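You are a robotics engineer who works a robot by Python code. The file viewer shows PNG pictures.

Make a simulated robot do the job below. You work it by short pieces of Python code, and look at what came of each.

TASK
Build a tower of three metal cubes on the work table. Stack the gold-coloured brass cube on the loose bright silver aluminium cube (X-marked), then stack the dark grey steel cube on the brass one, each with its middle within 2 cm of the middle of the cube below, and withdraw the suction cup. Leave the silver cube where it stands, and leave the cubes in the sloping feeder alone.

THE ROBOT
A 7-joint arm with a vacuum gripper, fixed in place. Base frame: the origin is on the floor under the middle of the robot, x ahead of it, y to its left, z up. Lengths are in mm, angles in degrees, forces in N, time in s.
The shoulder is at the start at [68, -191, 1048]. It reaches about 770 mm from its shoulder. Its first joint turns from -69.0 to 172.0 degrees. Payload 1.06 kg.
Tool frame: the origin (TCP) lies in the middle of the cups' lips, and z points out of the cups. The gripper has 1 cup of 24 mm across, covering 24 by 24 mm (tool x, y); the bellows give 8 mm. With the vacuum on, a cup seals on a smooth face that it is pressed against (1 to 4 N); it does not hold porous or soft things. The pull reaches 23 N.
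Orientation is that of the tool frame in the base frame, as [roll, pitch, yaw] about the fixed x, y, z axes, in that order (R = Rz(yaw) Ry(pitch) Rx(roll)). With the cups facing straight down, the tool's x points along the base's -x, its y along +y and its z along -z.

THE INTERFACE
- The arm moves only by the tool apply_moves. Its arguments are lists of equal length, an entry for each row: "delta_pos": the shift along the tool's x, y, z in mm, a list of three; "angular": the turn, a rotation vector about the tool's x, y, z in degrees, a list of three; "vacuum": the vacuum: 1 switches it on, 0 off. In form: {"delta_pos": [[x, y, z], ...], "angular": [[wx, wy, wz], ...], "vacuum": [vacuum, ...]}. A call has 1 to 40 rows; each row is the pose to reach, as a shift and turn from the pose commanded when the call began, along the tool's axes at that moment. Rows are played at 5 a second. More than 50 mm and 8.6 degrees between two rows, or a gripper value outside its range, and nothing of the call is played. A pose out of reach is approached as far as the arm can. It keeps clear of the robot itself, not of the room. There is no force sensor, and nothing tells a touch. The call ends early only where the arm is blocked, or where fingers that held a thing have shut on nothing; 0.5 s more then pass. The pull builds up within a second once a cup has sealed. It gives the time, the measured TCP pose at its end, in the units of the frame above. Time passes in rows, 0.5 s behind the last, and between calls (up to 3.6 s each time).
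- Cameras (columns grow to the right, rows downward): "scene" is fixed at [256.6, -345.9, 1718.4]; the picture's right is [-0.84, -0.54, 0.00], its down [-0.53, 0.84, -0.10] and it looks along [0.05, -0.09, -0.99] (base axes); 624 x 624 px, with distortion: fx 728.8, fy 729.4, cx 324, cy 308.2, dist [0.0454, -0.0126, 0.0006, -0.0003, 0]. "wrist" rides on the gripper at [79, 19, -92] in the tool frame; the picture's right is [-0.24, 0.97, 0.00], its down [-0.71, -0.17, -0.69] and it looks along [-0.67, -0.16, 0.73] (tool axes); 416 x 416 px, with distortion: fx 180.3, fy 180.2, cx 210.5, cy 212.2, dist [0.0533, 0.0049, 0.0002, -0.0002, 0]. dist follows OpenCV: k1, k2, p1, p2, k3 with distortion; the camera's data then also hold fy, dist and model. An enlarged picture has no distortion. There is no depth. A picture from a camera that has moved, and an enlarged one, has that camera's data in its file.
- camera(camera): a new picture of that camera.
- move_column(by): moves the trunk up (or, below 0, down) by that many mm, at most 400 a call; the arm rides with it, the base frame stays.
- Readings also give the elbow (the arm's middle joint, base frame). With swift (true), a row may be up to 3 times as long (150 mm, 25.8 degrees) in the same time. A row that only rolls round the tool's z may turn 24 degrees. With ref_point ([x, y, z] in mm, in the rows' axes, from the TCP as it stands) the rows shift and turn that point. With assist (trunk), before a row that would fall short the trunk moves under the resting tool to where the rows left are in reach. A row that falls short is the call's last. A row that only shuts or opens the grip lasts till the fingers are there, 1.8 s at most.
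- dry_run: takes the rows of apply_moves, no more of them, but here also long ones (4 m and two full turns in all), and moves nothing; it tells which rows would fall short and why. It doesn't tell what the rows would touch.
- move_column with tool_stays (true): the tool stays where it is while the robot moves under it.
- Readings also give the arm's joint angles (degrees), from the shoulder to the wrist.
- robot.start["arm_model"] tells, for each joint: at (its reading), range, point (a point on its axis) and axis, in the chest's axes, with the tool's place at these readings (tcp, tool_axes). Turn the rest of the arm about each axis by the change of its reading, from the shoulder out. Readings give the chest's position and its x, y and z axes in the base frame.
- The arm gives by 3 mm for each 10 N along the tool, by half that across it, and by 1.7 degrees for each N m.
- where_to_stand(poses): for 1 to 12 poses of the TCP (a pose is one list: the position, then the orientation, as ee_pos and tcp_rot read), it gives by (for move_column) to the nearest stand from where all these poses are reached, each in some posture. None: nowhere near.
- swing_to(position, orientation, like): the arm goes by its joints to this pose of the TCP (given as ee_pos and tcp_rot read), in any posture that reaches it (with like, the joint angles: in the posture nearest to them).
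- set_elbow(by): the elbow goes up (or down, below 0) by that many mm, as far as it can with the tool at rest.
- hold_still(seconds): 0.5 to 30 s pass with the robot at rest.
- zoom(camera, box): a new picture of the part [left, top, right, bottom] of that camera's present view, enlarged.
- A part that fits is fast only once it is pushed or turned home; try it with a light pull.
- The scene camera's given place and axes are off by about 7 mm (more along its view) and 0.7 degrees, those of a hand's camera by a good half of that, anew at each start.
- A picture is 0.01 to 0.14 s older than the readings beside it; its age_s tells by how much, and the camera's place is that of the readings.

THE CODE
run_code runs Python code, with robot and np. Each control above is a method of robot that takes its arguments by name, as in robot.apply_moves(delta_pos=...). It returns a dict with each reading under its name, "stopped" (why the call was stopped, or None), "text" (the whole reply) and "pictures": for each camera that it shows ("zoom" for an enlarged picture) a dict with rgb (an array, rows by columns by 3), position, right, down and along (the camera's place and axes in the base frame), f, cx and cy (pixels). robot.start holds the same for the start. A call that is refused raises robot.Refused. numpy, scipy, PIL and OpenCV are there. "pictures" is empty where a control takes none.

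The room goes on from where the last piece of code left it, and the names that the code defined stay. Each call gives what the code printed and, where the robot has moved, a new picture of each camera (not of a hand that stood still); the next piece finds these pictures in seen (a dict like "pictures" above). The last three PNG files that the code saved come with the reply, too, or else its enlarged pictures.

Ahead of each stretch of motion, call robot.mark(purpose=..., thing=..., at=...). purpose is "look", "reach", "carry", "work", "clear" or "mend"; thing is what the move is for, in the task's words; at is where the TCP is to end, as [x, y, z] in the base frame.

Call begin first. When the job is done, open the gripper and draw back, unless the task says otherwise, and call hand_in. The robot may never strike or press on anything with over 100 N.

Request:
begin()

```text
The code runs in /workdir/runs/start0.
clock: 0.0
ee_pos: [196.1, -274.0, 1122.6]
tcp_rot: [-180.0, 0.0, -180.0]
joint angles: [54.0, 111.3, 23.2, 121.8, -43.6, 115.2, -137.3]
elbow: [42.0, -469.4, 1169.9]
trunk travel left (down, up): [-343.0, 150.0]
chest position: [50.3, 0.0, 1057.9]
chest axes: [[0.8642, 0.0, -0.5031], [0.0, 1.0, 0.0], [0.5031, 0.0, 0.8642]]
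at 0 s; pictures: scene, wrist
```

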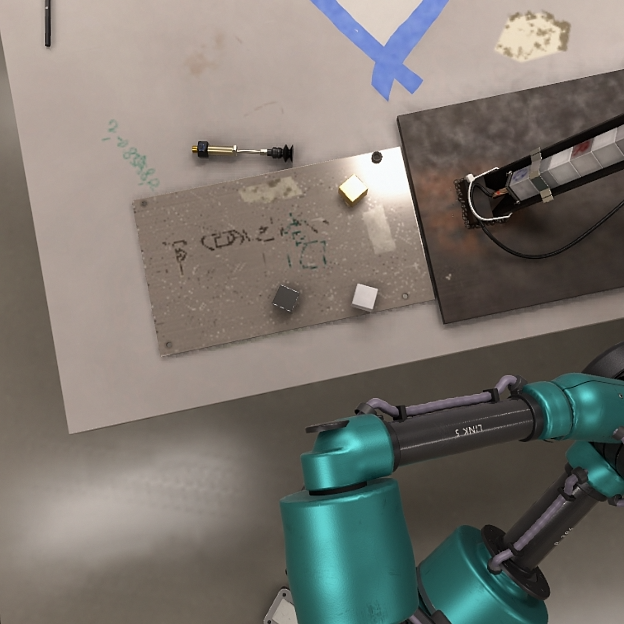

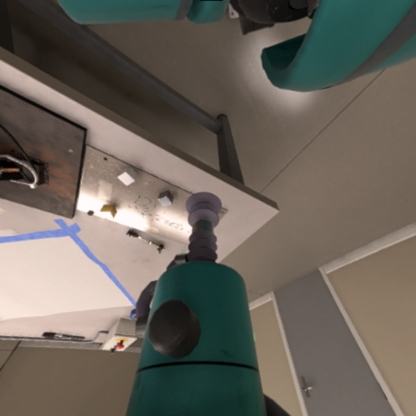

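```python
import numpy as np, cv2
from PIL import Image
s=robot.start
print({k:v for k,v in s.items() if k not in('pictures',)})
for k,p in s['pictures'].items():
    print(k,{a:b for a,b in p.items() if a!='rgb'})
z1=robot.zoom(camera='scene',box=[255,160,405,330])['pictures']['zoom']
print({a:b for a,b in z1.items() if a!='rgb'}, z1['rgb'].shape)
z2=robot.zoom(camera='wrist',box=[85,145,195,255])['pictures']['zoom']
print({a:b for a,b in z2.items() if a!='rgb'}, z2['rgb'].shape)
```

```text
{'stopped': None, 'text': 'clock: 0.0\nee_pos: [196.1, -274.0, 1122.6]\ntcp_rot: [-180.0, 0.0, -180.0]\njoint angles: [54.0, 111.3, 23.2, 121.8, -43.6, 115.2, -137.3]\nelbow: [42.0, -469.4, 1169.9]\ntrunk travel left (down, up): [-343.0, 150.0]\nchest position: [50.3, 0.0, 1057.9]\nchest axes: [[0.8642, 0.0, -0.5031], [0.0, 1.0, 0.0], [0.5031, 0.0, 0.8642]]', 'clock': 0.0, 'ee_pos': [196.1, -274.0, 1122.6], 'tcp_rot': [-180.0, 0.0, -180.0], 'joint angles': [54.0, 111.3, 23.2, 121.8, -43.6, 115.2, -137.3], 'elbow': [42.0, -469.4, 1169.9], 'trunk travel left (down, up)': [-343.0, 150.0], 'chest position': [50.3, 0.0, 1057.9], 'chest axes': [[0.8642, 0.0, -0.5031], [0.0, 1.0, 0.0], [0.5031, 0.0, 0.8642]], 'arm_model': {'at': [54.03, 111.29, 23.22, 121.8, -43.61, 115.16, -137.33], 'range': [[-66.0, 170.0], [-23.0, 147.0], [-147.0, 147.0], [2.0, 144.0], [-164.0, 164.0], [-115.0, 115.0], [-172.0, 172.0]], 'point': [[20.0, -124.4, 0.0], [20.0, -191.4, 0.0], [-6.6, -275.7, 19.3], [-61.7, -468.3, 91.9], [-33.0, -434.3, 174.3], [0.6, -274.6, 287.1], [28.3, -274.6, 239.6]], 'axis': [[0.0, -1.0, 0.0], [-0.5874, 0.0, -0.8093], [-0.2938, -0.9318, 0.2133], [-0.9246, 0.3337, 0.1838], [0.3609, 0.6127, 0.7031], [-0.5854, 0.7357, -0.3407], [0.5037, 0.0007, -0.8639]], 'slides': [False, False, False, False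, False, False, False], 'tcp': [92.7, -274.5, 129.0], 'tool_axes': [[-0.8639, 0.0007, -0.5037], [0.0002, 1.0, 0.0009], [0.5037, 0.0007, -0.8639]]}}
scene {'position': array([ 256.6, -345.9, 1718.4]), 'right': array([-0.8441, -0.5362,  0.    ]), 'down': array([-0.5335,  0.8397, -0.1016]), 'along': array([ 0.0545, -0.0858, -0.9948]), 'f': 728.8, 'cx': 324.0, 'cy': 308.2, 'fy': 729.4, 'dist': array([ 0.0454, -0.0126,  0.0006, -0.0003,  0.    ]), 'model': 'radial', 'age_s': 0.114}
wrist {'position': array([ 118.7, -255.7, 1215.8]), 'right': array([2.357e-01, 9.718e-01, 5.000e-04]), 'down': array([ 0.7063, -0.1717,  0.6868]), 'along': array([ 0.6675, -0.1615, -0.7269]), 'f': 180.3, 'cx': 210.5, 'cy': 212.2, 'fy': 180.2, 'dist': array([ 0.0533,  0.0049,  0.0002, -0.0002,  0.    ]), 'model': 'radial', 'age_s': 0.109}
{'position': array([ 256.6, -345.9, 1718.4]), 'right': array([-0.8441, -0.5362,  0.    ]), 'down': array([-0.5335,  0.8397, -0.1016]), 'along': array([ 0.0545, -0.0858, -0.9948]), 'f': 2681.6, 'cx': 289.9, 'cy': 543.8, 'age_s': 0.114} (624, 624, 3)
{'position': array([ 118.7, -255.7, 1215.8]), 'right': array([2.357e-01, 9.718e-01, 5.000e-04]), 'down': array([ 0.7063, -0.1717,  0.6868]), 'along': array([ 0.6675, -0.1615, -0.7269]), 'f': 685.7, 'cx': 469.7, 'cy': 253.6, 'age_s': 0.109} (416, 416, 3)
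at 0 s; pictures: 002_zoom.png, 003_zoom.png
```

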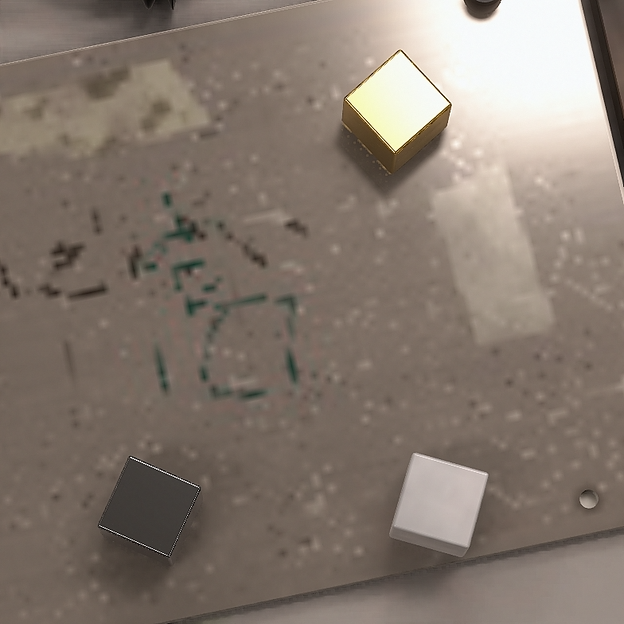

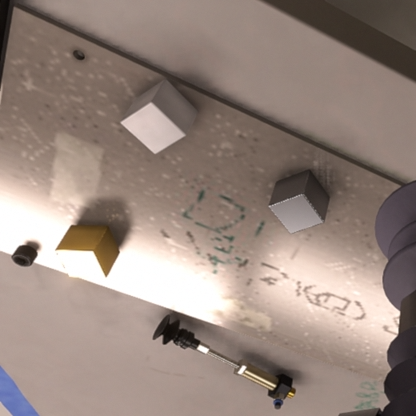

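```python
Z={}
def zm(cam,c,h):
    return robot.zoom(camera=cam,box=[c[0]-h,c[1]-h,c[0]+h,c[1]+h])['pictures']['zoom']
for n,c in dict(brass=(353,189),silver=(365,297),steel=(286,298)).items():
    Z['s',n]=zm('scene',c,26)
for n,c in dict(brass=(108,211),silver=(127,176),steel=(164,198)).items():
    Z['w',n]=zm('wrist',c,18)
for i,n in enumerate(['brass','silver','steel']):
    a=Z['s',n]['rgb']; b=cv2.resize(Z['w',n]['rgb'],(624,624),interpolation=cv2.INTER_CUBIC)
    Image.fromarray(np.hstack([a,b])).save(f'c_{n}.png')
    for c in 'sw': print(n,c,{k:Z[c,n][k] for k in('f','cx','cy')},Z[c,n]['rgb'].shape)
```

```text
brass s {'f': 8761.9, 'cx': -36.6, 'cy': 1742.1} (624, 624, 3)
brass w {'f': 2106.9, 'cx': 1383.3, 'cy': 221.7} (416, 416, 3)
silver s {'f': 8748.1, 'cx': -180.5, 'cy': 446.5} (624, 624, 3)
silver w {'f': 2102.4, 'cx': 1166.5, 'cy': 624.8} (416, 416, 3)
steel s {'f': 8748.1, 'cx': 767.8, 'cy': 434.2} (624, 624, 3)
steel w {'f': 2089.0, 'cx': 743.6, 'cy': 371.7} (416, 416, 3)
at 0 s; pictures: c_brass.png, c_silver.png, c_steel.png
```

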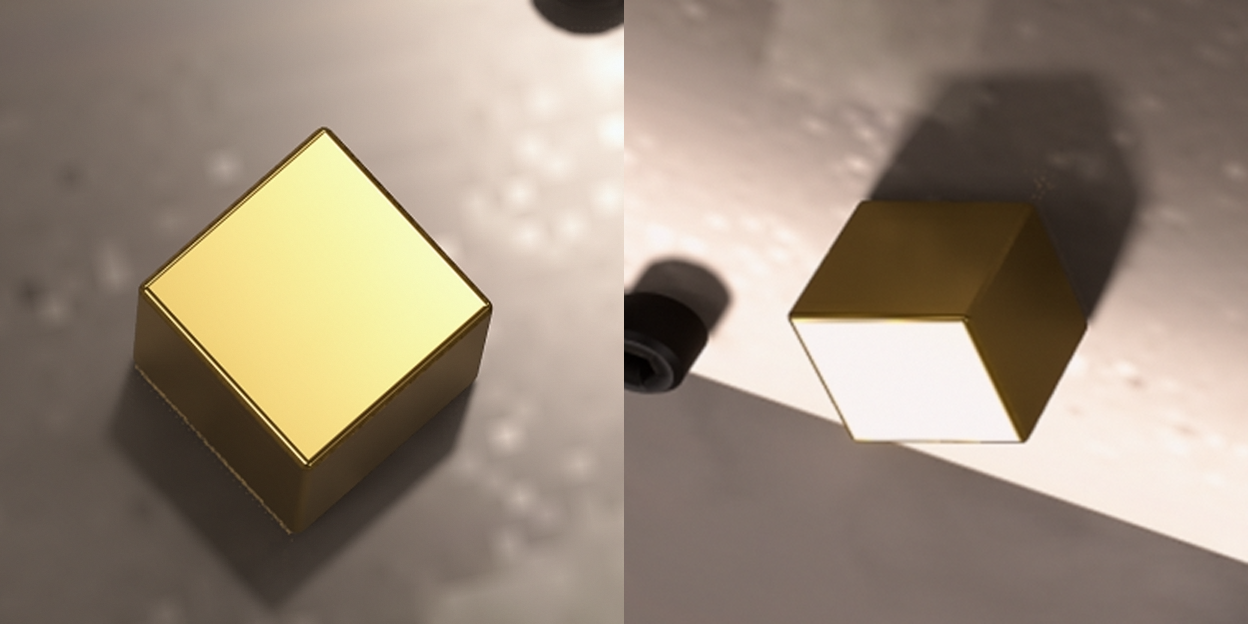

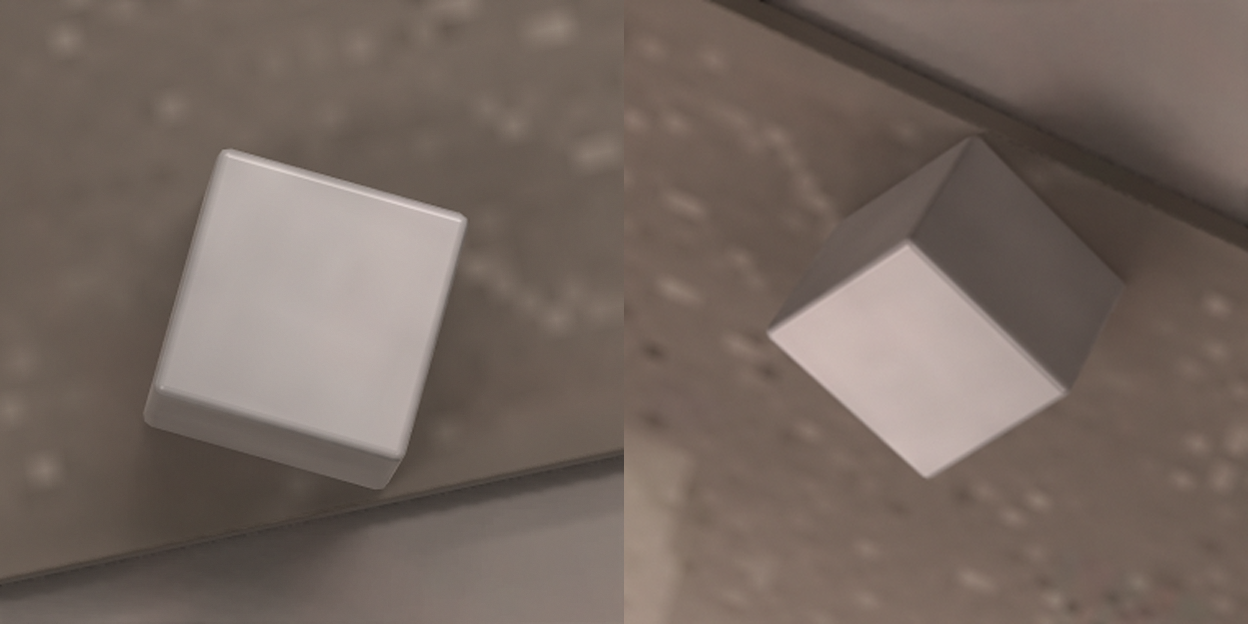

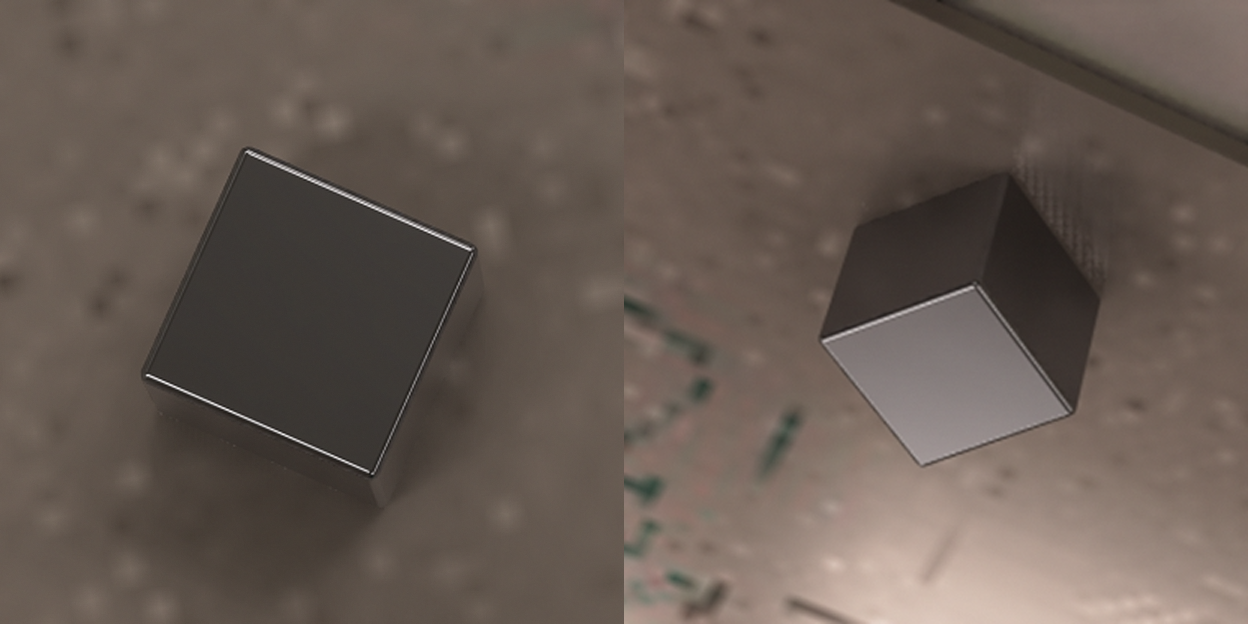

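```python
def ray(p,uv):
    d=p['along']+p['right']*(uv[0]-p['cx'])/p['f']+p['down']*(uv[1]-p['cy'])/p['f']
    return np.array(p['position']),d/np.linalg.norm(d)
def tri(rs):
    A=sum(np.eye(3)-np.outer(d,d) for o,d in rs); b=sum((np.eye(3)-np.outer(d,d))@o for o,d in rs)
    X=np.linalg.solve(A,b); return X,[np.linalg.norm(np.cross(X-o,d)) for o,d in rs]
def proj(p,X):
    v=np.array(X)-p['position']; z=v@p['along']
    return np.stack([p['cx']+p['f']*(v@p['right'])/z,p['cy']+p['f']*(v@p['down'])/z],-1)
S=dict(brass=[(324,124),(495,306),(308,469),(138,288)],silver=[(224,147),(469,216),(404,461),(155,390)],steel=[(244,144),(480,246),(375,480),(139,378)])
W=dict(brass=[(853,443),(788,316),(969,317),(1027,444)],silver=[(926,479),(765,333),(908,238),(1069,394)],steel=[(1075,414),(921,467),(818,339),(978,282)])
wc=lambda u:((u[0]-624+.5)/1.5-.5,(u[1]+.5)/1.5-.5)
for n in S:
    for sh in range(4):
        r=[tri([ray(Z['s',n],S[n][i]),ray(Z['w',n],wc(W[n][(i+sh)%4]))]) for i in range(4)]
        P=np.array([a[0] for a in r])
        if np.ptp(P[:,2])<10:
            print(n,sh,P.round(1),[round(a[1][0],1) for a in r],P.mean(0).round(1),np.linalg.norm(P-np.roll(P,1,0),axis=1).round(1))
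robot.zoom(camera='scene',box=[420,80,624,284]);
```

```text
brass 0 [[ 351.8 -561.7  921.8]
 [ 329.3 -555.3  922.1]
 [ 335.5 -533.3  921.5]
 [ 357.9 -539.6  921.4]] [np.float64(1.8), np.float64(1.6), np.float64(1.9), np.float64(2.2)] [ 343.6 -547.5  921.7] [23.  23.4 22.8 23.2]
silver 0 [[ 281.7 -459.4  924. ]
 [ 259.6 -465.4  925.3]
 [ 252.5 -443.2  926.4]
 [ 274.9 -437.2  925. ]] [np.float64(2.7), np.float64(2.2), np.float64(2.5), np.float64(3.0)] [ 267.2 -451.3  925.2] [23.2 22.9 23.3 23.2]
steel 1 [[ 353.1 -415.   919.8]
 [ 329.6 -418.1  921.3]
 [ 325.9 -395.2  921.6]
 [ 349.3 -392.1  920.2]] [np.float64(4.1), np.float64(3.8), np.float64(4.2), np.float64(4.6)] [ 339.5 -405.1  920.7] [23.2 23.8 23.2 23.6]
at 0 s; pictures: 010_zoom.png
```

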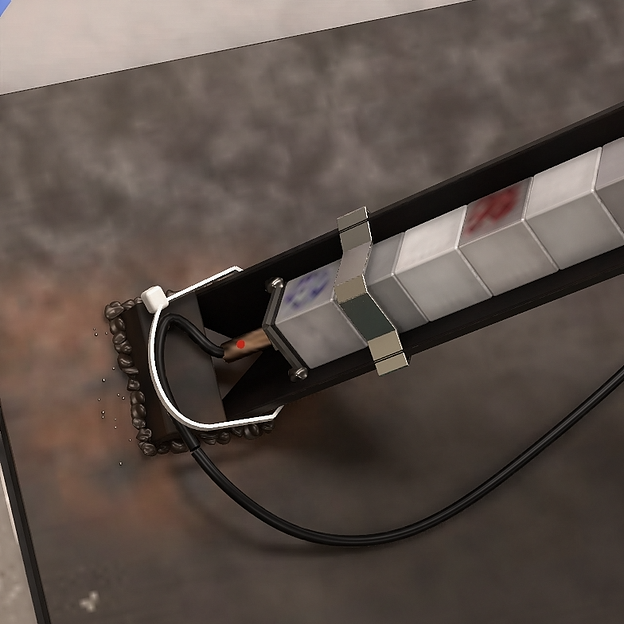

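```python
from scipy.spatial.transform import Rotation as Ro
zc=robot.zoom(camera='wrist',box=[164,182,244,262])['pictures']['zoom']
print({k:zc[k] for k in('f','cx','cy')})
im=cv2.resize(zc['rgb'],(1248,1248),interpolation=cv2.INTER_CUBIC)
t=np.linspace(0,2*np.pi,60)
C=np.array(s['ee_pos'])+np.stack([12*np.cos(t),12*np.sin(t),0*t],1)
for u in proj(zc,C): cv2.circle(im,tuple(int(round(a)) for a in (u+.5)*3-.5),2,(255,0,0),-1)
for h in range(0,60,5):
    u=proj(zc,np.array(s['ee_pos'])+[0,0,h]);cv2.circle(im,tuple(int(round(a)) for a in (u+.5)*3-.5),3,(0,255,0),-1)
Image.fromarray(im).save('cup.png')
R0=Ro.from_euler('xyz',s['tcp_rot'],degrees=True).as_matrix()
pts=[[343.6,-547.5,990],[343.6,-547.5,918],[343.6,-547.5,970],[267,-451,970],[267,-451,943],[339,-405,970],[339,-405,918],[267,-451,990],[267,-451,1050]]
d=[(R0.T@(np.array(p)-s['ee_pos'])).tolist() for p in pts]
print(robot.dry_run(delta_pos=d,angular=[[0,0,0]]*len(d),vacuum=[0]*len(d))['text'])
```

```text
{'f': 939.8, 'cx': 241.5, 'cy': 157.3}
would fall short: row 1, 2, 3, 4, 5, 8, 9 (row 1: joint 6, 7 at its end (1 is at the shoulder); short by 153.0 mm and 0.0 degrees; another posture of the arm reaches the last pose; with assist the robot looks for a place from which the rows are in reach)
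at 0 s; pictures: scene, wrist, cup.png
```

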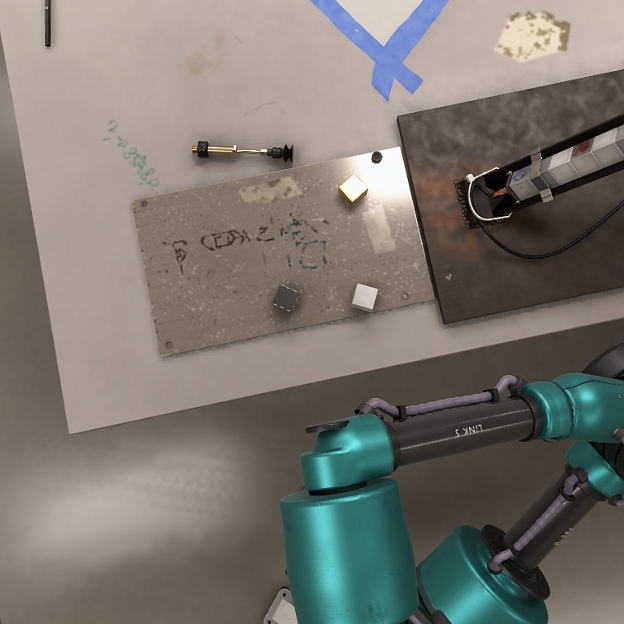

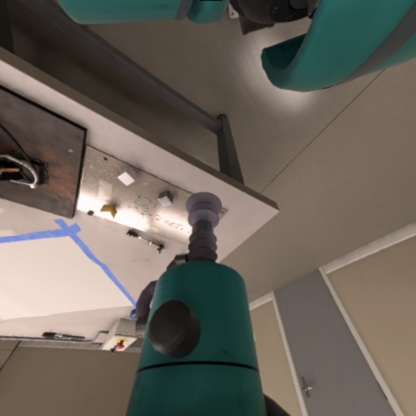

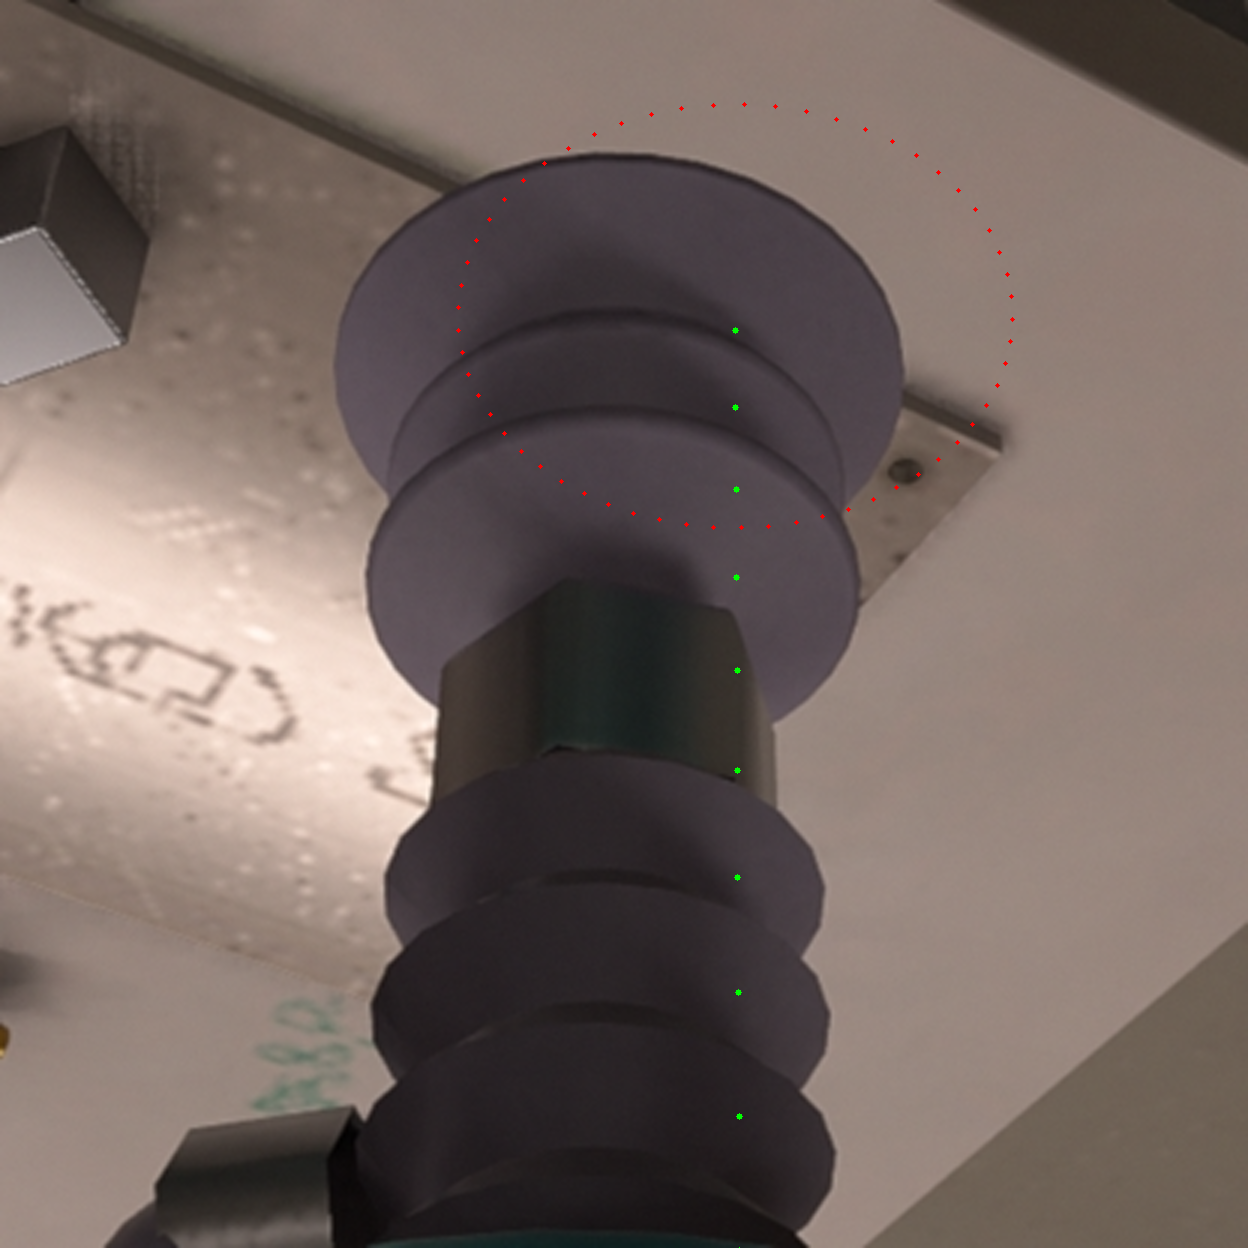

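```python
for w in [-120,-90,-60,-30,30,45,60,90,120]:
    print(w,robot.dry_run(delta_pos=d,angular=[[0,0,w]]*len(d),vacuum=[0]*len(d))['text'])
M=s['arm_model']
def fk(q,chest=None,axes=None):
    chest=np.array(s['chest position'] if chest is None else chest); A=np.array(s['chest axes'] if axes is None else axes).T
    R=np.eye(3);t=np.zeros(3);P=[]
    for i in range(7):
        p=np.array(M['point'][i]);a=np.array(M['axis'][i]);a=a/np.linalg.norm(a)
        P.append(chest+A@(R@p+t))
        Ri=Ro.from_rotvec(a*np.radians(q[i]-M['at'][i])).as_matrix()
        t=R@(p-Ri@p)+t;R=R@Ri
    return chest+A@(R@np.array(M['tcp'])+t),A@R@np.array(M['tool_axes']).T,np.array(P)
print(fk(s['joint angles']))
```

```text
-120 would fall short: row 1, 2, 3, 4, 5, 6, 7, 8, 9 (row 1: joint 6, 7 at its end (1 is at the shoulder); short by 277.0 mm and 98.0 degrees; another posture of the arm reaches the last pose; with assist the robot looks for a place from which the rows are in reach)
-90 would fall short: row 1, 2, 3, 4, 5, 6, 7, 8, 9 (row 1: joint 6, 7 at its end (1 is at the shoulder); short by 265.0 mm and 70.0 degrees; another posture of the arm reaches the last pose; with assist the robot looks for a place from which the rows are in reach)
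-60 would fall short: row 1, 2, 3, 4, 5, 6, 7, 8, 9 (row 1: joint 6, 7 at its end (1 is at the shoulder); short by 247.0 mm and 44.0 degrees; another posture of the arm reaches the last pose; with assist the robot looks for a place from which the rows are in reach)
-30 would fall short: row 1, 2, 3, 4, 5, 6, 7, 8, 9 (row 1: joint 6, 7 at its end (1 is at the shoulder); short by 216.0 mm and 19.0 degrees; another posture of the arm reaches the last pose; with assist the robot looks for a place from which the rows are in reach)
30 every row is in reach
45 every row is in reach
60 every row is in reach
90 every row is in reach
120 every row is in reach
(array([ 195.24248632, -274.58388045, 1122.65446867]), array([[-9.99993108e-01,  1.26170220e-03, -7.99890842e-04],
       [ 1.33547710e-03,  9.99999607e-01,  2.34855387e-04],
       [ 7.99713802e-04,  2.10607023e-04, -9.99993972e-01]]), array([[  67.584     , -124.4       , 1047.838     ],
       [  67.584     , -191.4       , 1047.838     ],
       [  54.31591698, -275.69426285, 1077.9199302 ],
       [  43.26445299, -468.28237877, 1168.41196063],
       [ 109.57693476, -434.28857809, 1225.12311563],
       [ 195.45861428, -274.5988211 , 1305.61990532],
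       [ 195.41890724, -274.62439788, 1250.63454025]]))
at 0 s; pictures: scene, wrist
```

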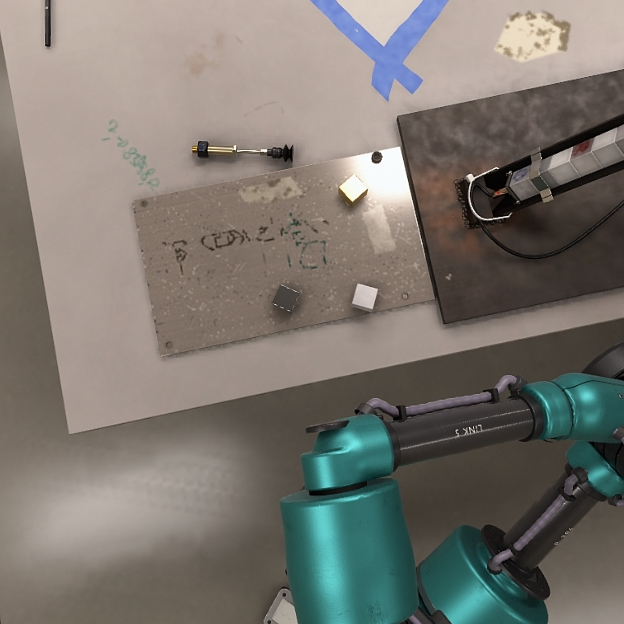

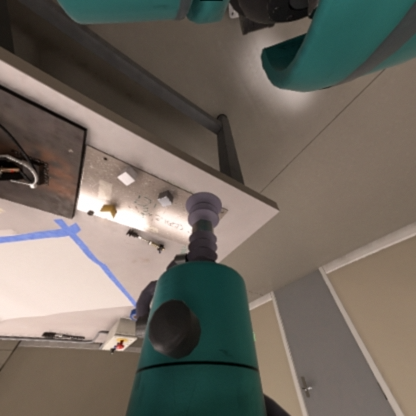

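```python
from scipy.interpolate import CubicSpline, PchipInterpolator
cmdP=np.array(s['ee_pos'],float); cmdR=R0.copy()
def rows_from(path,turn=0,step=35,nmin=3):
    path=np.array(path,float)
    L=np.r_[0,np.cumsum(np.linalg.norm(np.diff(path,axis=0),axis=1))]
    n=int(max(nmin,np.ceil(1.5*L[-1]/step),np.ceil(1.5*abs(turn)/8)))
    u=np.arange(1,n+1)/n; e=3*u**2-2*u**3
    P=np.stack([np.interp(e*L[-1],L,path[:,i]) for i in range(3)],1)
    return P,e*turn
def play(P,ang,vac,dry=False):
    global cmdP,cmdR
    d=[(cmdR.T@(p-cmdP)).tolist() for p in P]
    a=[[0,0,float(w)] for w in ang]
    v=[vac]*len(d) if np.isscalar(vac) else list(vac)
    if dry: return robot.dry_run(delta_pos=d,angular=a,vacuum=v)['text']
    r=robot.apply_moves(delta_pos=d,angular=a,vacuum=v)
    cmdP=np.array(P[-1],float); cmdR=cmdR@Ro.from_rotvec([0,0,ang[-1]],degrees=True).as_matrix()
    print(r['text'],'\nstopped',r['stopped'],'cmd',cmdP)
    return r
P,a=rows_from([cmdP,[300,-465,1020]],turn=60,step=40)
t=play(P,a,0,dry=True);print(t,len(P))
if 'every row' in t:
    robot.mark(purpose='reach',thing='gold-coloured brass cube',at=[343.6,-547.5,922])
    r1=play(P,a,0)
```

```text
every row is in reach 12
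clock: 2.9
ee_pos: [300.0, -465.7, 1018.5]
tcp_rot: [-179.9, -0.4, 120.1]
joint angles: [61.9, 118.0, -27.9, 96.1, -65.7, 94.3, -127.3]
elbow: [23.6, -465.5, 1172.8]
joints allow a turn about the tool's z of: [320.0, -50.0]
trunk travel left (down, up): [-343.0, 150.0]
chest position: [50.3, 0.0, 1057.9]
chest axes: [[0.8642, 0.0, -0.5031], [0.0, 1.0, 0.0], [0.5031, 0.0, 0.8642]] 
stopped None cmd [ 300. -465. 1020.]
at 3 s; pictures: scene, wrist
```

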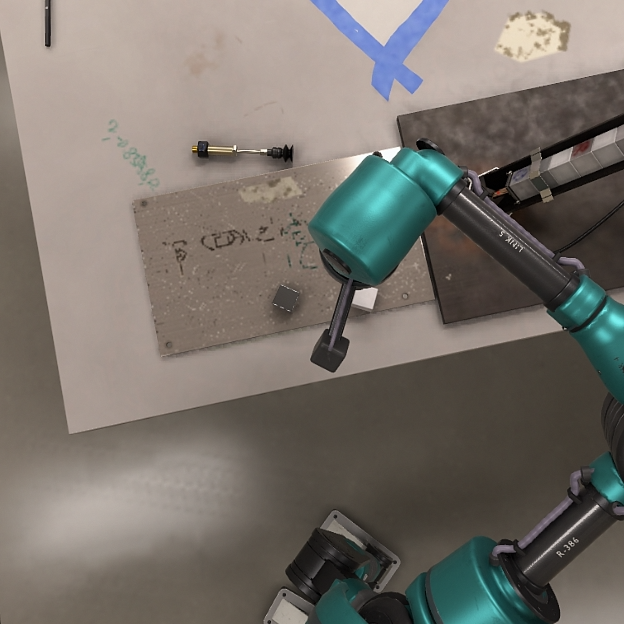

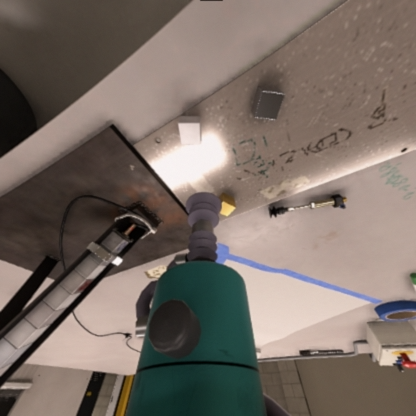

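```python
RD={}
def zm2(tag,n,c,h):
    r=robot.zoom(camera='wrist',box=[c[0]-h,c[1]-h,c[0]+h,c[1]+h])
    Z[tag,n]=r['pictures']['zoom']; RD[tag,n]=r
    Image.fromarray(cv2.resize(Z[tag,n]['rgb'],(832,832),interpolation=cv2.INTER_CUBIC)).save(f'{tag}_{n}.png')
    print({k:v for k,v in Z[tag,n].items() if k!='rgb'}, r.get('ee_pos'),r.get('tcp_rot'))
zm2('w1','brass',(224,206),22);zm2('w1','silver',(189,130),24);zm2('w1','steel',(267,104),24)
print(RD['w1','steel']['text'])
print({k:v for k,v in r1['pictures'].get('wrist',{}).items() if k!='rgb'})
print({k:v for k,v in seen['wrist'].items() if k!='rgb'})
```

```text
{'position': array([ 277.9, -386.5, 1112.5]), 'right': array([ 0.9587,  0.2845, -0.0026]), 'down': array([ 0.2099, -0.7015,  0.6811]), 'along': array([ 0.1919, -0.6534, -0.7322]), 'f': 1705.2, 'cx': 80.3, 'cy': 266.6, 'age_s': 0.122} None None
{'position': array([ 277.9, -386.5, 1112.5]), 'right': array([ 0.9587,  0.2845, -0.0026]), 'down': array([ 0.2099, -0.7015,  0.6811]), 'along': array([ 0.1919, -0.6534, -0.7322]), 'f': 1576.8, 'cx': 393.9, 'cy': 916.5, 'age_s': 0.122} None None
{'position': array([ 277.9, -386.5, 1112.5]), 'right': array([ 0.9587,  0.2845, -0.0026]), 'down': array([ 0.2099, -0.7015,  0.6811]), 'along': array([ 0.1919, -0.6534, -0.7322]), 'f': 1587.0, 'cx': -277.9, 'cy': 1136.2, 'age_s': 0.122} None None
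8.80 times; it has an f, cx and cy of its own
{}
{'position': array([ 277.9, -386.5, 1112.5]), 'right': array([ 0.9587,  0.2845, -0.0026]), 'down': array([ 0.2099, -0.7015,  0.6811]), 'along': array([ 0.1919, -0.6534, -0.7322]), 'f': 180.3, 'cx': 210.5, 'cy': 212.2, 'fy': 180.2, 'dist': array([ 0.0533,  0.0049,  0.0002, -0.0002,  0.    ]), 'model': 'radial', 'age_s': 0.122}
at 3 s; pictures: w1_brass.png, w1_silver.png, w1_steel.png
```

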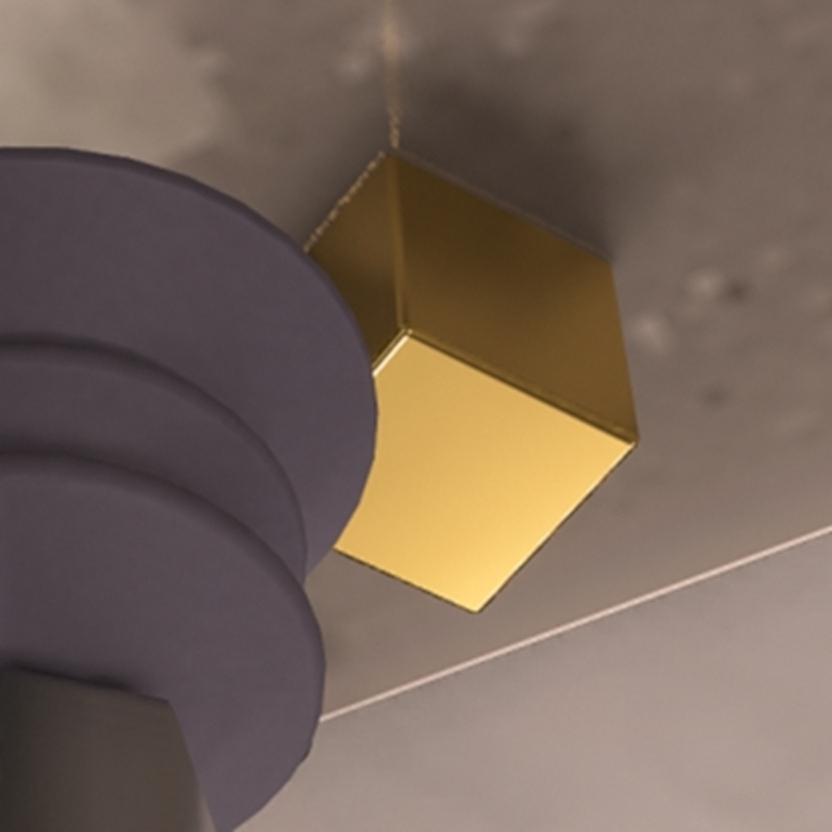

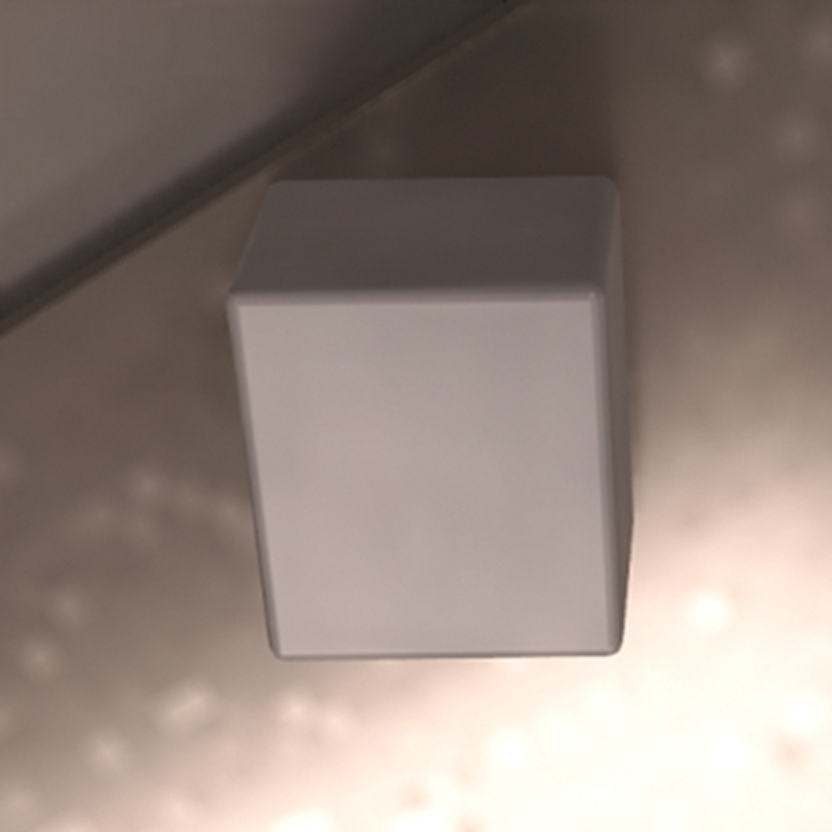

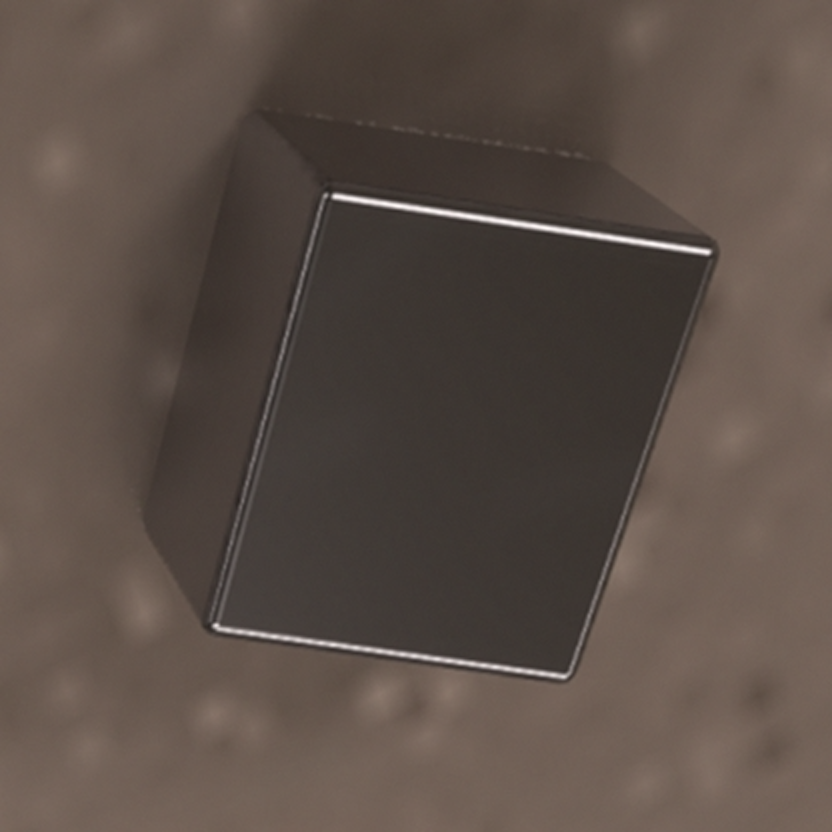

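```python
from scipy.optimize import least_squares
def Rm(e): return Ro.from_euler('xyz',e,degrees=True).as_matrix()
def camR(p): return np.stack([p['right'],p['down'],p['along']],1)
for r,p in((s,Z['w','brass']),(r1,Z['w1','brass'])):
    R=Rm(r['tcp_rot']);print(R.T@(p['position']-r['ee_pos']),(R.T@camR(p)).T.round(4))
h2=lambda u:((u[0]+.5)/2-.5,(u[1]+.5)/2-.5)
OBS=[] # view,name,uv,level(0 top,1 bottom),sigma px
for n in S:
    for u in S[n]: OBS.append(('s',n,u,0,2.5))
    for u in W[n]: OBS.append(('w',n,wc(u),0,1.5))
for n,us in dict(brass=[(133,367),(296,538),(476,383)],silver=[(142,423),(385,492)],steel=[(385,511)]).items():
    for u in us: OBS.append(('s',n,u,1,4))
for n,us in dict(brass=[(863,200),(1035,201),(1089,326)],silver=[(975,134),(1128,286)],steel=[(855,226),(1009,170),(1102,298)]).items():
    for u in us: OBS.append(('w',n,wc(u),1,2.5))
def add(tag,n,top,bot):
    for u in top: OBS.append((tag,n,h2(u),0,1.5))
    for u in bot: OBS.append((tag,n,h2(u),1,2.5))
add('w1','brass',[(405,323),(641,441),(480,616)],[(391,146),(613,260)])
add('w1','silver',[(226,292),(604,287),(622,657),(272,662)],[(270,181),(617,175)])
add('w1','steel',[(322,183),(722,243),(573,685),(204,631)],[(247,106),(603,157),(141,523)])
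# cup rim
g=cv2.GaussianBlur(cv2.resize(zc['rgb'],(1248,1248),interpolation=cv2.INTER_CUBIC).astype(float)[...,0],(0,0),1.5)
from scipy.ndimage import map_coordinates
rim=[]
for th in np.radians(np.arange(-25,206,6)):
    rr=np.linspace(.9,1.1,100);xs=619+284*rr*np.cos(th);ys=371-219*rr*np.sin(th)
    v=np.gradient(np.log(map_coordinates(g,[ys,xs],order=1)));i=v.argmax();rim.append(((xs[i]+.5)/3-.5,(ys[i]+.5)/3-.5))
rim=np.array(rim)
camT=np.mean([Rm(r['tcp_rot']).T@(p['position']-r['ee_pos']) for r,p in((s,Z['w','brass']),(r1,Z['w1','brass']))],0)
camTR=R0.T@camR(zc)
names=['brass','silver','steel']
def corners(x,n,lev):
    i=names.index(n);cx,cy,yw=x[12+3*i:15+3*i];a=yw+np.arange(4)*np.pi/2+np.pi/4
    return np.stack([cx+x[22]/2**.5*np.cos(a),cy+x[22]/2**.5*np.sin(a),np.full(4,x[21]-lev*x[23])],1)
def adj(p,dd):
    R=camR(p);R2=R@Ro.from_rotvec(dd[3:],degrees=True).as_matrix()
    q=dict(p);q.update(position=p['position']+R@dd[:3],right=R2[:,0],down=R2[:,1],along=R2[:,2]);return q
def cam(x,tag,n,views):
    if tag=='s': return adj(Z[tag,n],x[6:12])
    k=views.index(tag);return adj(Z[tag,n],x[:6]+x[24+6*k:30+6*k])
def res(x,views):
    o=[x[:3]/3,x[3:6]/.35,x[6:9]/[6,6,10],x[9:12]/.6,[(x[23]-x[22])/.3]]
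    for k in range(len(views)): o+= [x[24+6*k:27+6*k]/.3,x[27+6*k:30+6*k]/.06]
    p=adj(dict(zc,position=camT,right=camTR[:,0],down=camTR[:,1],along=camTR[:,2]),x[:6])
    e=[]
    for u in rim:
        oo,dd=ray(p,u);X=oo+dd*(-0.3-oo[2])/dd[2];e.append((np.hypot(X[0],X[1])-12)/.3)
    o.append(e)
    for tag,n,u,lev,sg in OBS:
        dd=proj(cam(x,tag,n,views),corners(x,n,lev))-u
        o.append(dd[IDX[(tag,n,u)]]/sg)
    return np.concatenate(o)
IDX={}
def assign(x,views):
    for key in set((t,n) for t,n,*_ in OBS):
        ob=[o for o in OBS if o[:2]==key];p=cam(x,*key,views)
        pr=[proj(p,corners(x,key[1],l)) for l in(0,1)];best=None
        for j in range(4):
            off=np.array(ob[0][2])-pr[ob[0][3]][j]
            ds=[np.linalg.norm(pr[o[3]]+off-o[2],axis=1) for o in ob];c=sum(a.min() for a in ds)
            if best is None or c<best[0]: best=(c,[a.argmin() for a in ds])
        for o,j in zip(ob,best[1]): IDX[o[:3]]=j
def fit(x0,views):
    x=np.r_[x0[:24],np.zeros(6*len(views))];assign(x,views)
    f=least_squares(res,x,args=(views,),loss='soft_l1');sd=np.sqrt(np.diag(np.linalg.inv(f.jac.T@f.jac)))
    np.set_printoptions(suppress=True,precision=2,linewidth=150)
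    print('wrist',f.x[:6],sd[:6]);print('scene',f.x[6:12])
    for i,n in enumerate(names): print(n,f.x[12+3*i:14+3*i],np.degrees(f.x[14+3*i]),sd[12+3*i:14+3*i])
    print('ztop,side,h',f.x[21:24],sd[21:24]);print('views',f.x[24:]);print('rms',np.sqrt(np.mean(f.fun**2)),np.abs(f.fun).max())
    return f.x
x0=np.r_[np.zeros(12),343.6,-547.5,np.radians(-15.5),267.2,-451.3,np.radians(16),339.5,-405.1,np.radians(8),922,23.2,23.2]
x1=fit(x0,['w','w1'])
```

```text
[ 77.4  18.3 -93.2] [[-2.357e-01  9.718e-01 -5.000e-04]
 [-7.063e-01 -1.717e-01 -6.868e-01]
 [-6.675e-01 -1.615e-01  7.269e-01]]
[ 80.25767839  20.43668568 -93.47778847] [[-2.347e-01  9.721e-01 -7.000e-04]
 [-7.074e-01 -1.714e-01 -6.858e-01]
 [-6.666e-01 -1.604e-01  7.278e-01]]
wrist [ 4.04 -0.42  4.44  0.31  0.04  0.77] [0.32 0.28 0.65 0.14 0.16 0.2 ]
scene [-4.34 -0.58 -5.27  1.26  0.1  -0.12]
brass [ 362.64 -571.76] -15.47581991057894 [0.7 1.2]
silver [ 282.16 -469.89] 16.61484743844329 [0.48 0.72]
steel [ 358.66 -418.56] 8.7871414959458 [0.66 0.8 ]
ztop,side,h [886.07  24.83  25.03] [1.05 0.1  0.23]
views [-0.01 -0.11  0.04  0.05  0.    0.    0.04  0.08 -0.06 -0.03  0.    0.01]
rms 0.5450999182504371 3.070418167262285
at 3 s; pictures: none, as the robot has not moved
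```

```python
camT=np.array([79,19,-92.2])
def res(x,views):
    o=[x[:3]/3,x[3:6]/.35,x[6:9]/[6,6,10],x[9:12]/.6,[(x[23]-x[22])/.3]]
    for k in range(len(views)): o+= [x[24+6*k:27+6*k]/1.0,x[27+6*k:30+6*k]/.12]
    p=adj(dict(zc,position=camT,right=camTR[:,0],down=camTR[:,1],along=camTR[:,2]),x[:6])
    e=[]
    for u in rim:
        oo,dd=ray(p,u);X=oo+dd*(-0.3-oo[2])/dd[2];e.append((np.hypot(X[0],X[1])-12)/.3)
    o.append(e)
    for tag,n,u,lev,sg in OBS:
        dd=proj(cam(x,tag,n,views),corners(x,n,lev))-u
        o.append(dd[IDX[(tag,n,u)]]/sg)
    return np.concatenate(o)
x1=fit(x1,['w','w1'])
print(fk(r1['joint angles'])[0])
def bez(a,b,c,n=30):
    t=np.linspace(0,1,n)[:,None];return (1-t)**2*np.array(a)+2*t*(1-t)*np.array(b)+t**2*np.array(c)
T=np.r_[x1[12:14],935]
P,a=rows_from(bez(cmdP,T+[0,0,45],T),step=35)
t=play(P,a,0,dry=True);print(t,len(P))
if 'every row' in t and abs(x1[21]-886)<8:
    robot.mark(purpose='reach',thing='gold-coloured brass cube',at=[float(T[0]),float(T[1]),float(x1[21])])
    r2=play(P,a,0)
```

```text
wrist [4.41 0.21 3.73 0.22 0.06 0.57] [0.47 0.35 0.66 0.17 0.23 0.28]
scene [-4.61  0.67 -7.29  1.37  0.11 -0.3 ]
brass [ 363.49 -572.06] -15.297120300771658 [1.62 2.21]
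silver [ 282.58 -470.2 ] 16.7934324061134 [1.11 1.44]
steel [ 358.96 -418.59] 8.974275718110514 [1.39 1.36]
ztop,side,h [887.2   24.85  25.02] [2.14 0.18 0.27]
views [-0.35 -0.43  0.16  0.1  -0.01  0.01  0.23  0.12 -0.36 -0.06  0.01  0.03]
rms 0.5249421174744935 3.018060645347518
[ 298.92 -465.22 1019.77]
every row is in reach 7
clock: 4.7
ee_pos: [362.1, -572.8, 934.7]
tcp_rot: [-180.0, -0.2, 120.2]
joint angles: [29.7, 104.8, -8.8, 66.4, -72.7, 87.9, -145.2]
elbow: [95.7, -487.4, 1118.8]
joints allow a turn about the tool's z of: [350.0, -20.0]
trunk travel left (down, up): [-343.0, 150.0]
chest position: [50.4, 0.0, 1057.9]
chest axes: [[0.8642, 0.0, -0.5032], [0.0, 1.0, 0.0], [0.5032, 0.0, 0.8642]] 
stopped None cmd [ 363.49 -572.06  935.  ]
at 5 s; pictures: scene, wrist
```

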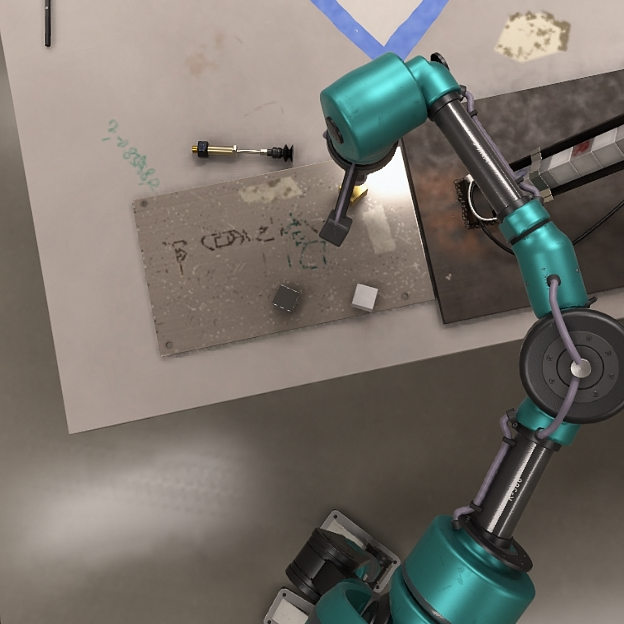

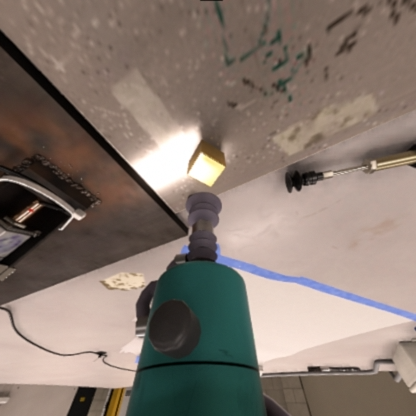

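```python
zm2('w2','brass',(206,163),32)
w2full=seen['wrist']
Image.fromarray(cv2.resize(w2full['rgb'],(1248,1248),interpolation=cv2.INTER_CUBIC)).save('w2full.png')
print(fk(r2['joint angles']))
p=Z['w2','brass'];R=camR(p)@camTR.T;print(p['position']-R@camT,Ro.from_matrix(R).as_euler('xyz',degrees=True))
```

```text
{'position': array([ 341.3, -493.8, 1027.1]), 'right': array([ 0.96,  0.29, -0.  ]), 'down': array([ 0.21, -0.7 ,  0.68]), 'along': array([ 0.19, -0.65, -0.73]), 'f': 1175.5, 'cx': 236.9, 'cy': 526.0, 'age_s': 0.13} None None
(array([ 361.69, -572.56,  934.42]), array([[-0.5 ,  0.86, -0.  ],
       [ 0.86,  0.5 ,  0.  ],
       [ 0.  , -0.  , -1.  ]]), array([[  67.58, -124.4 , 1047.84],
       [  67.58, -191.4 , 1047.84],
       [  67.78, -278.87, 1070.96],
       [  96.62, -484.11, 1120.42],
       [ 166.  , -546.82, 1125.24],
       [ 362.49, -573.03, 1117.38],
       [ 362.23, -572.92, 1062.39]]))
[ 364.27 -571.21  934.46] [-179.9    -0.35  120.25]
at 5 s; pictures: w2_brass.png, w2full.png
```

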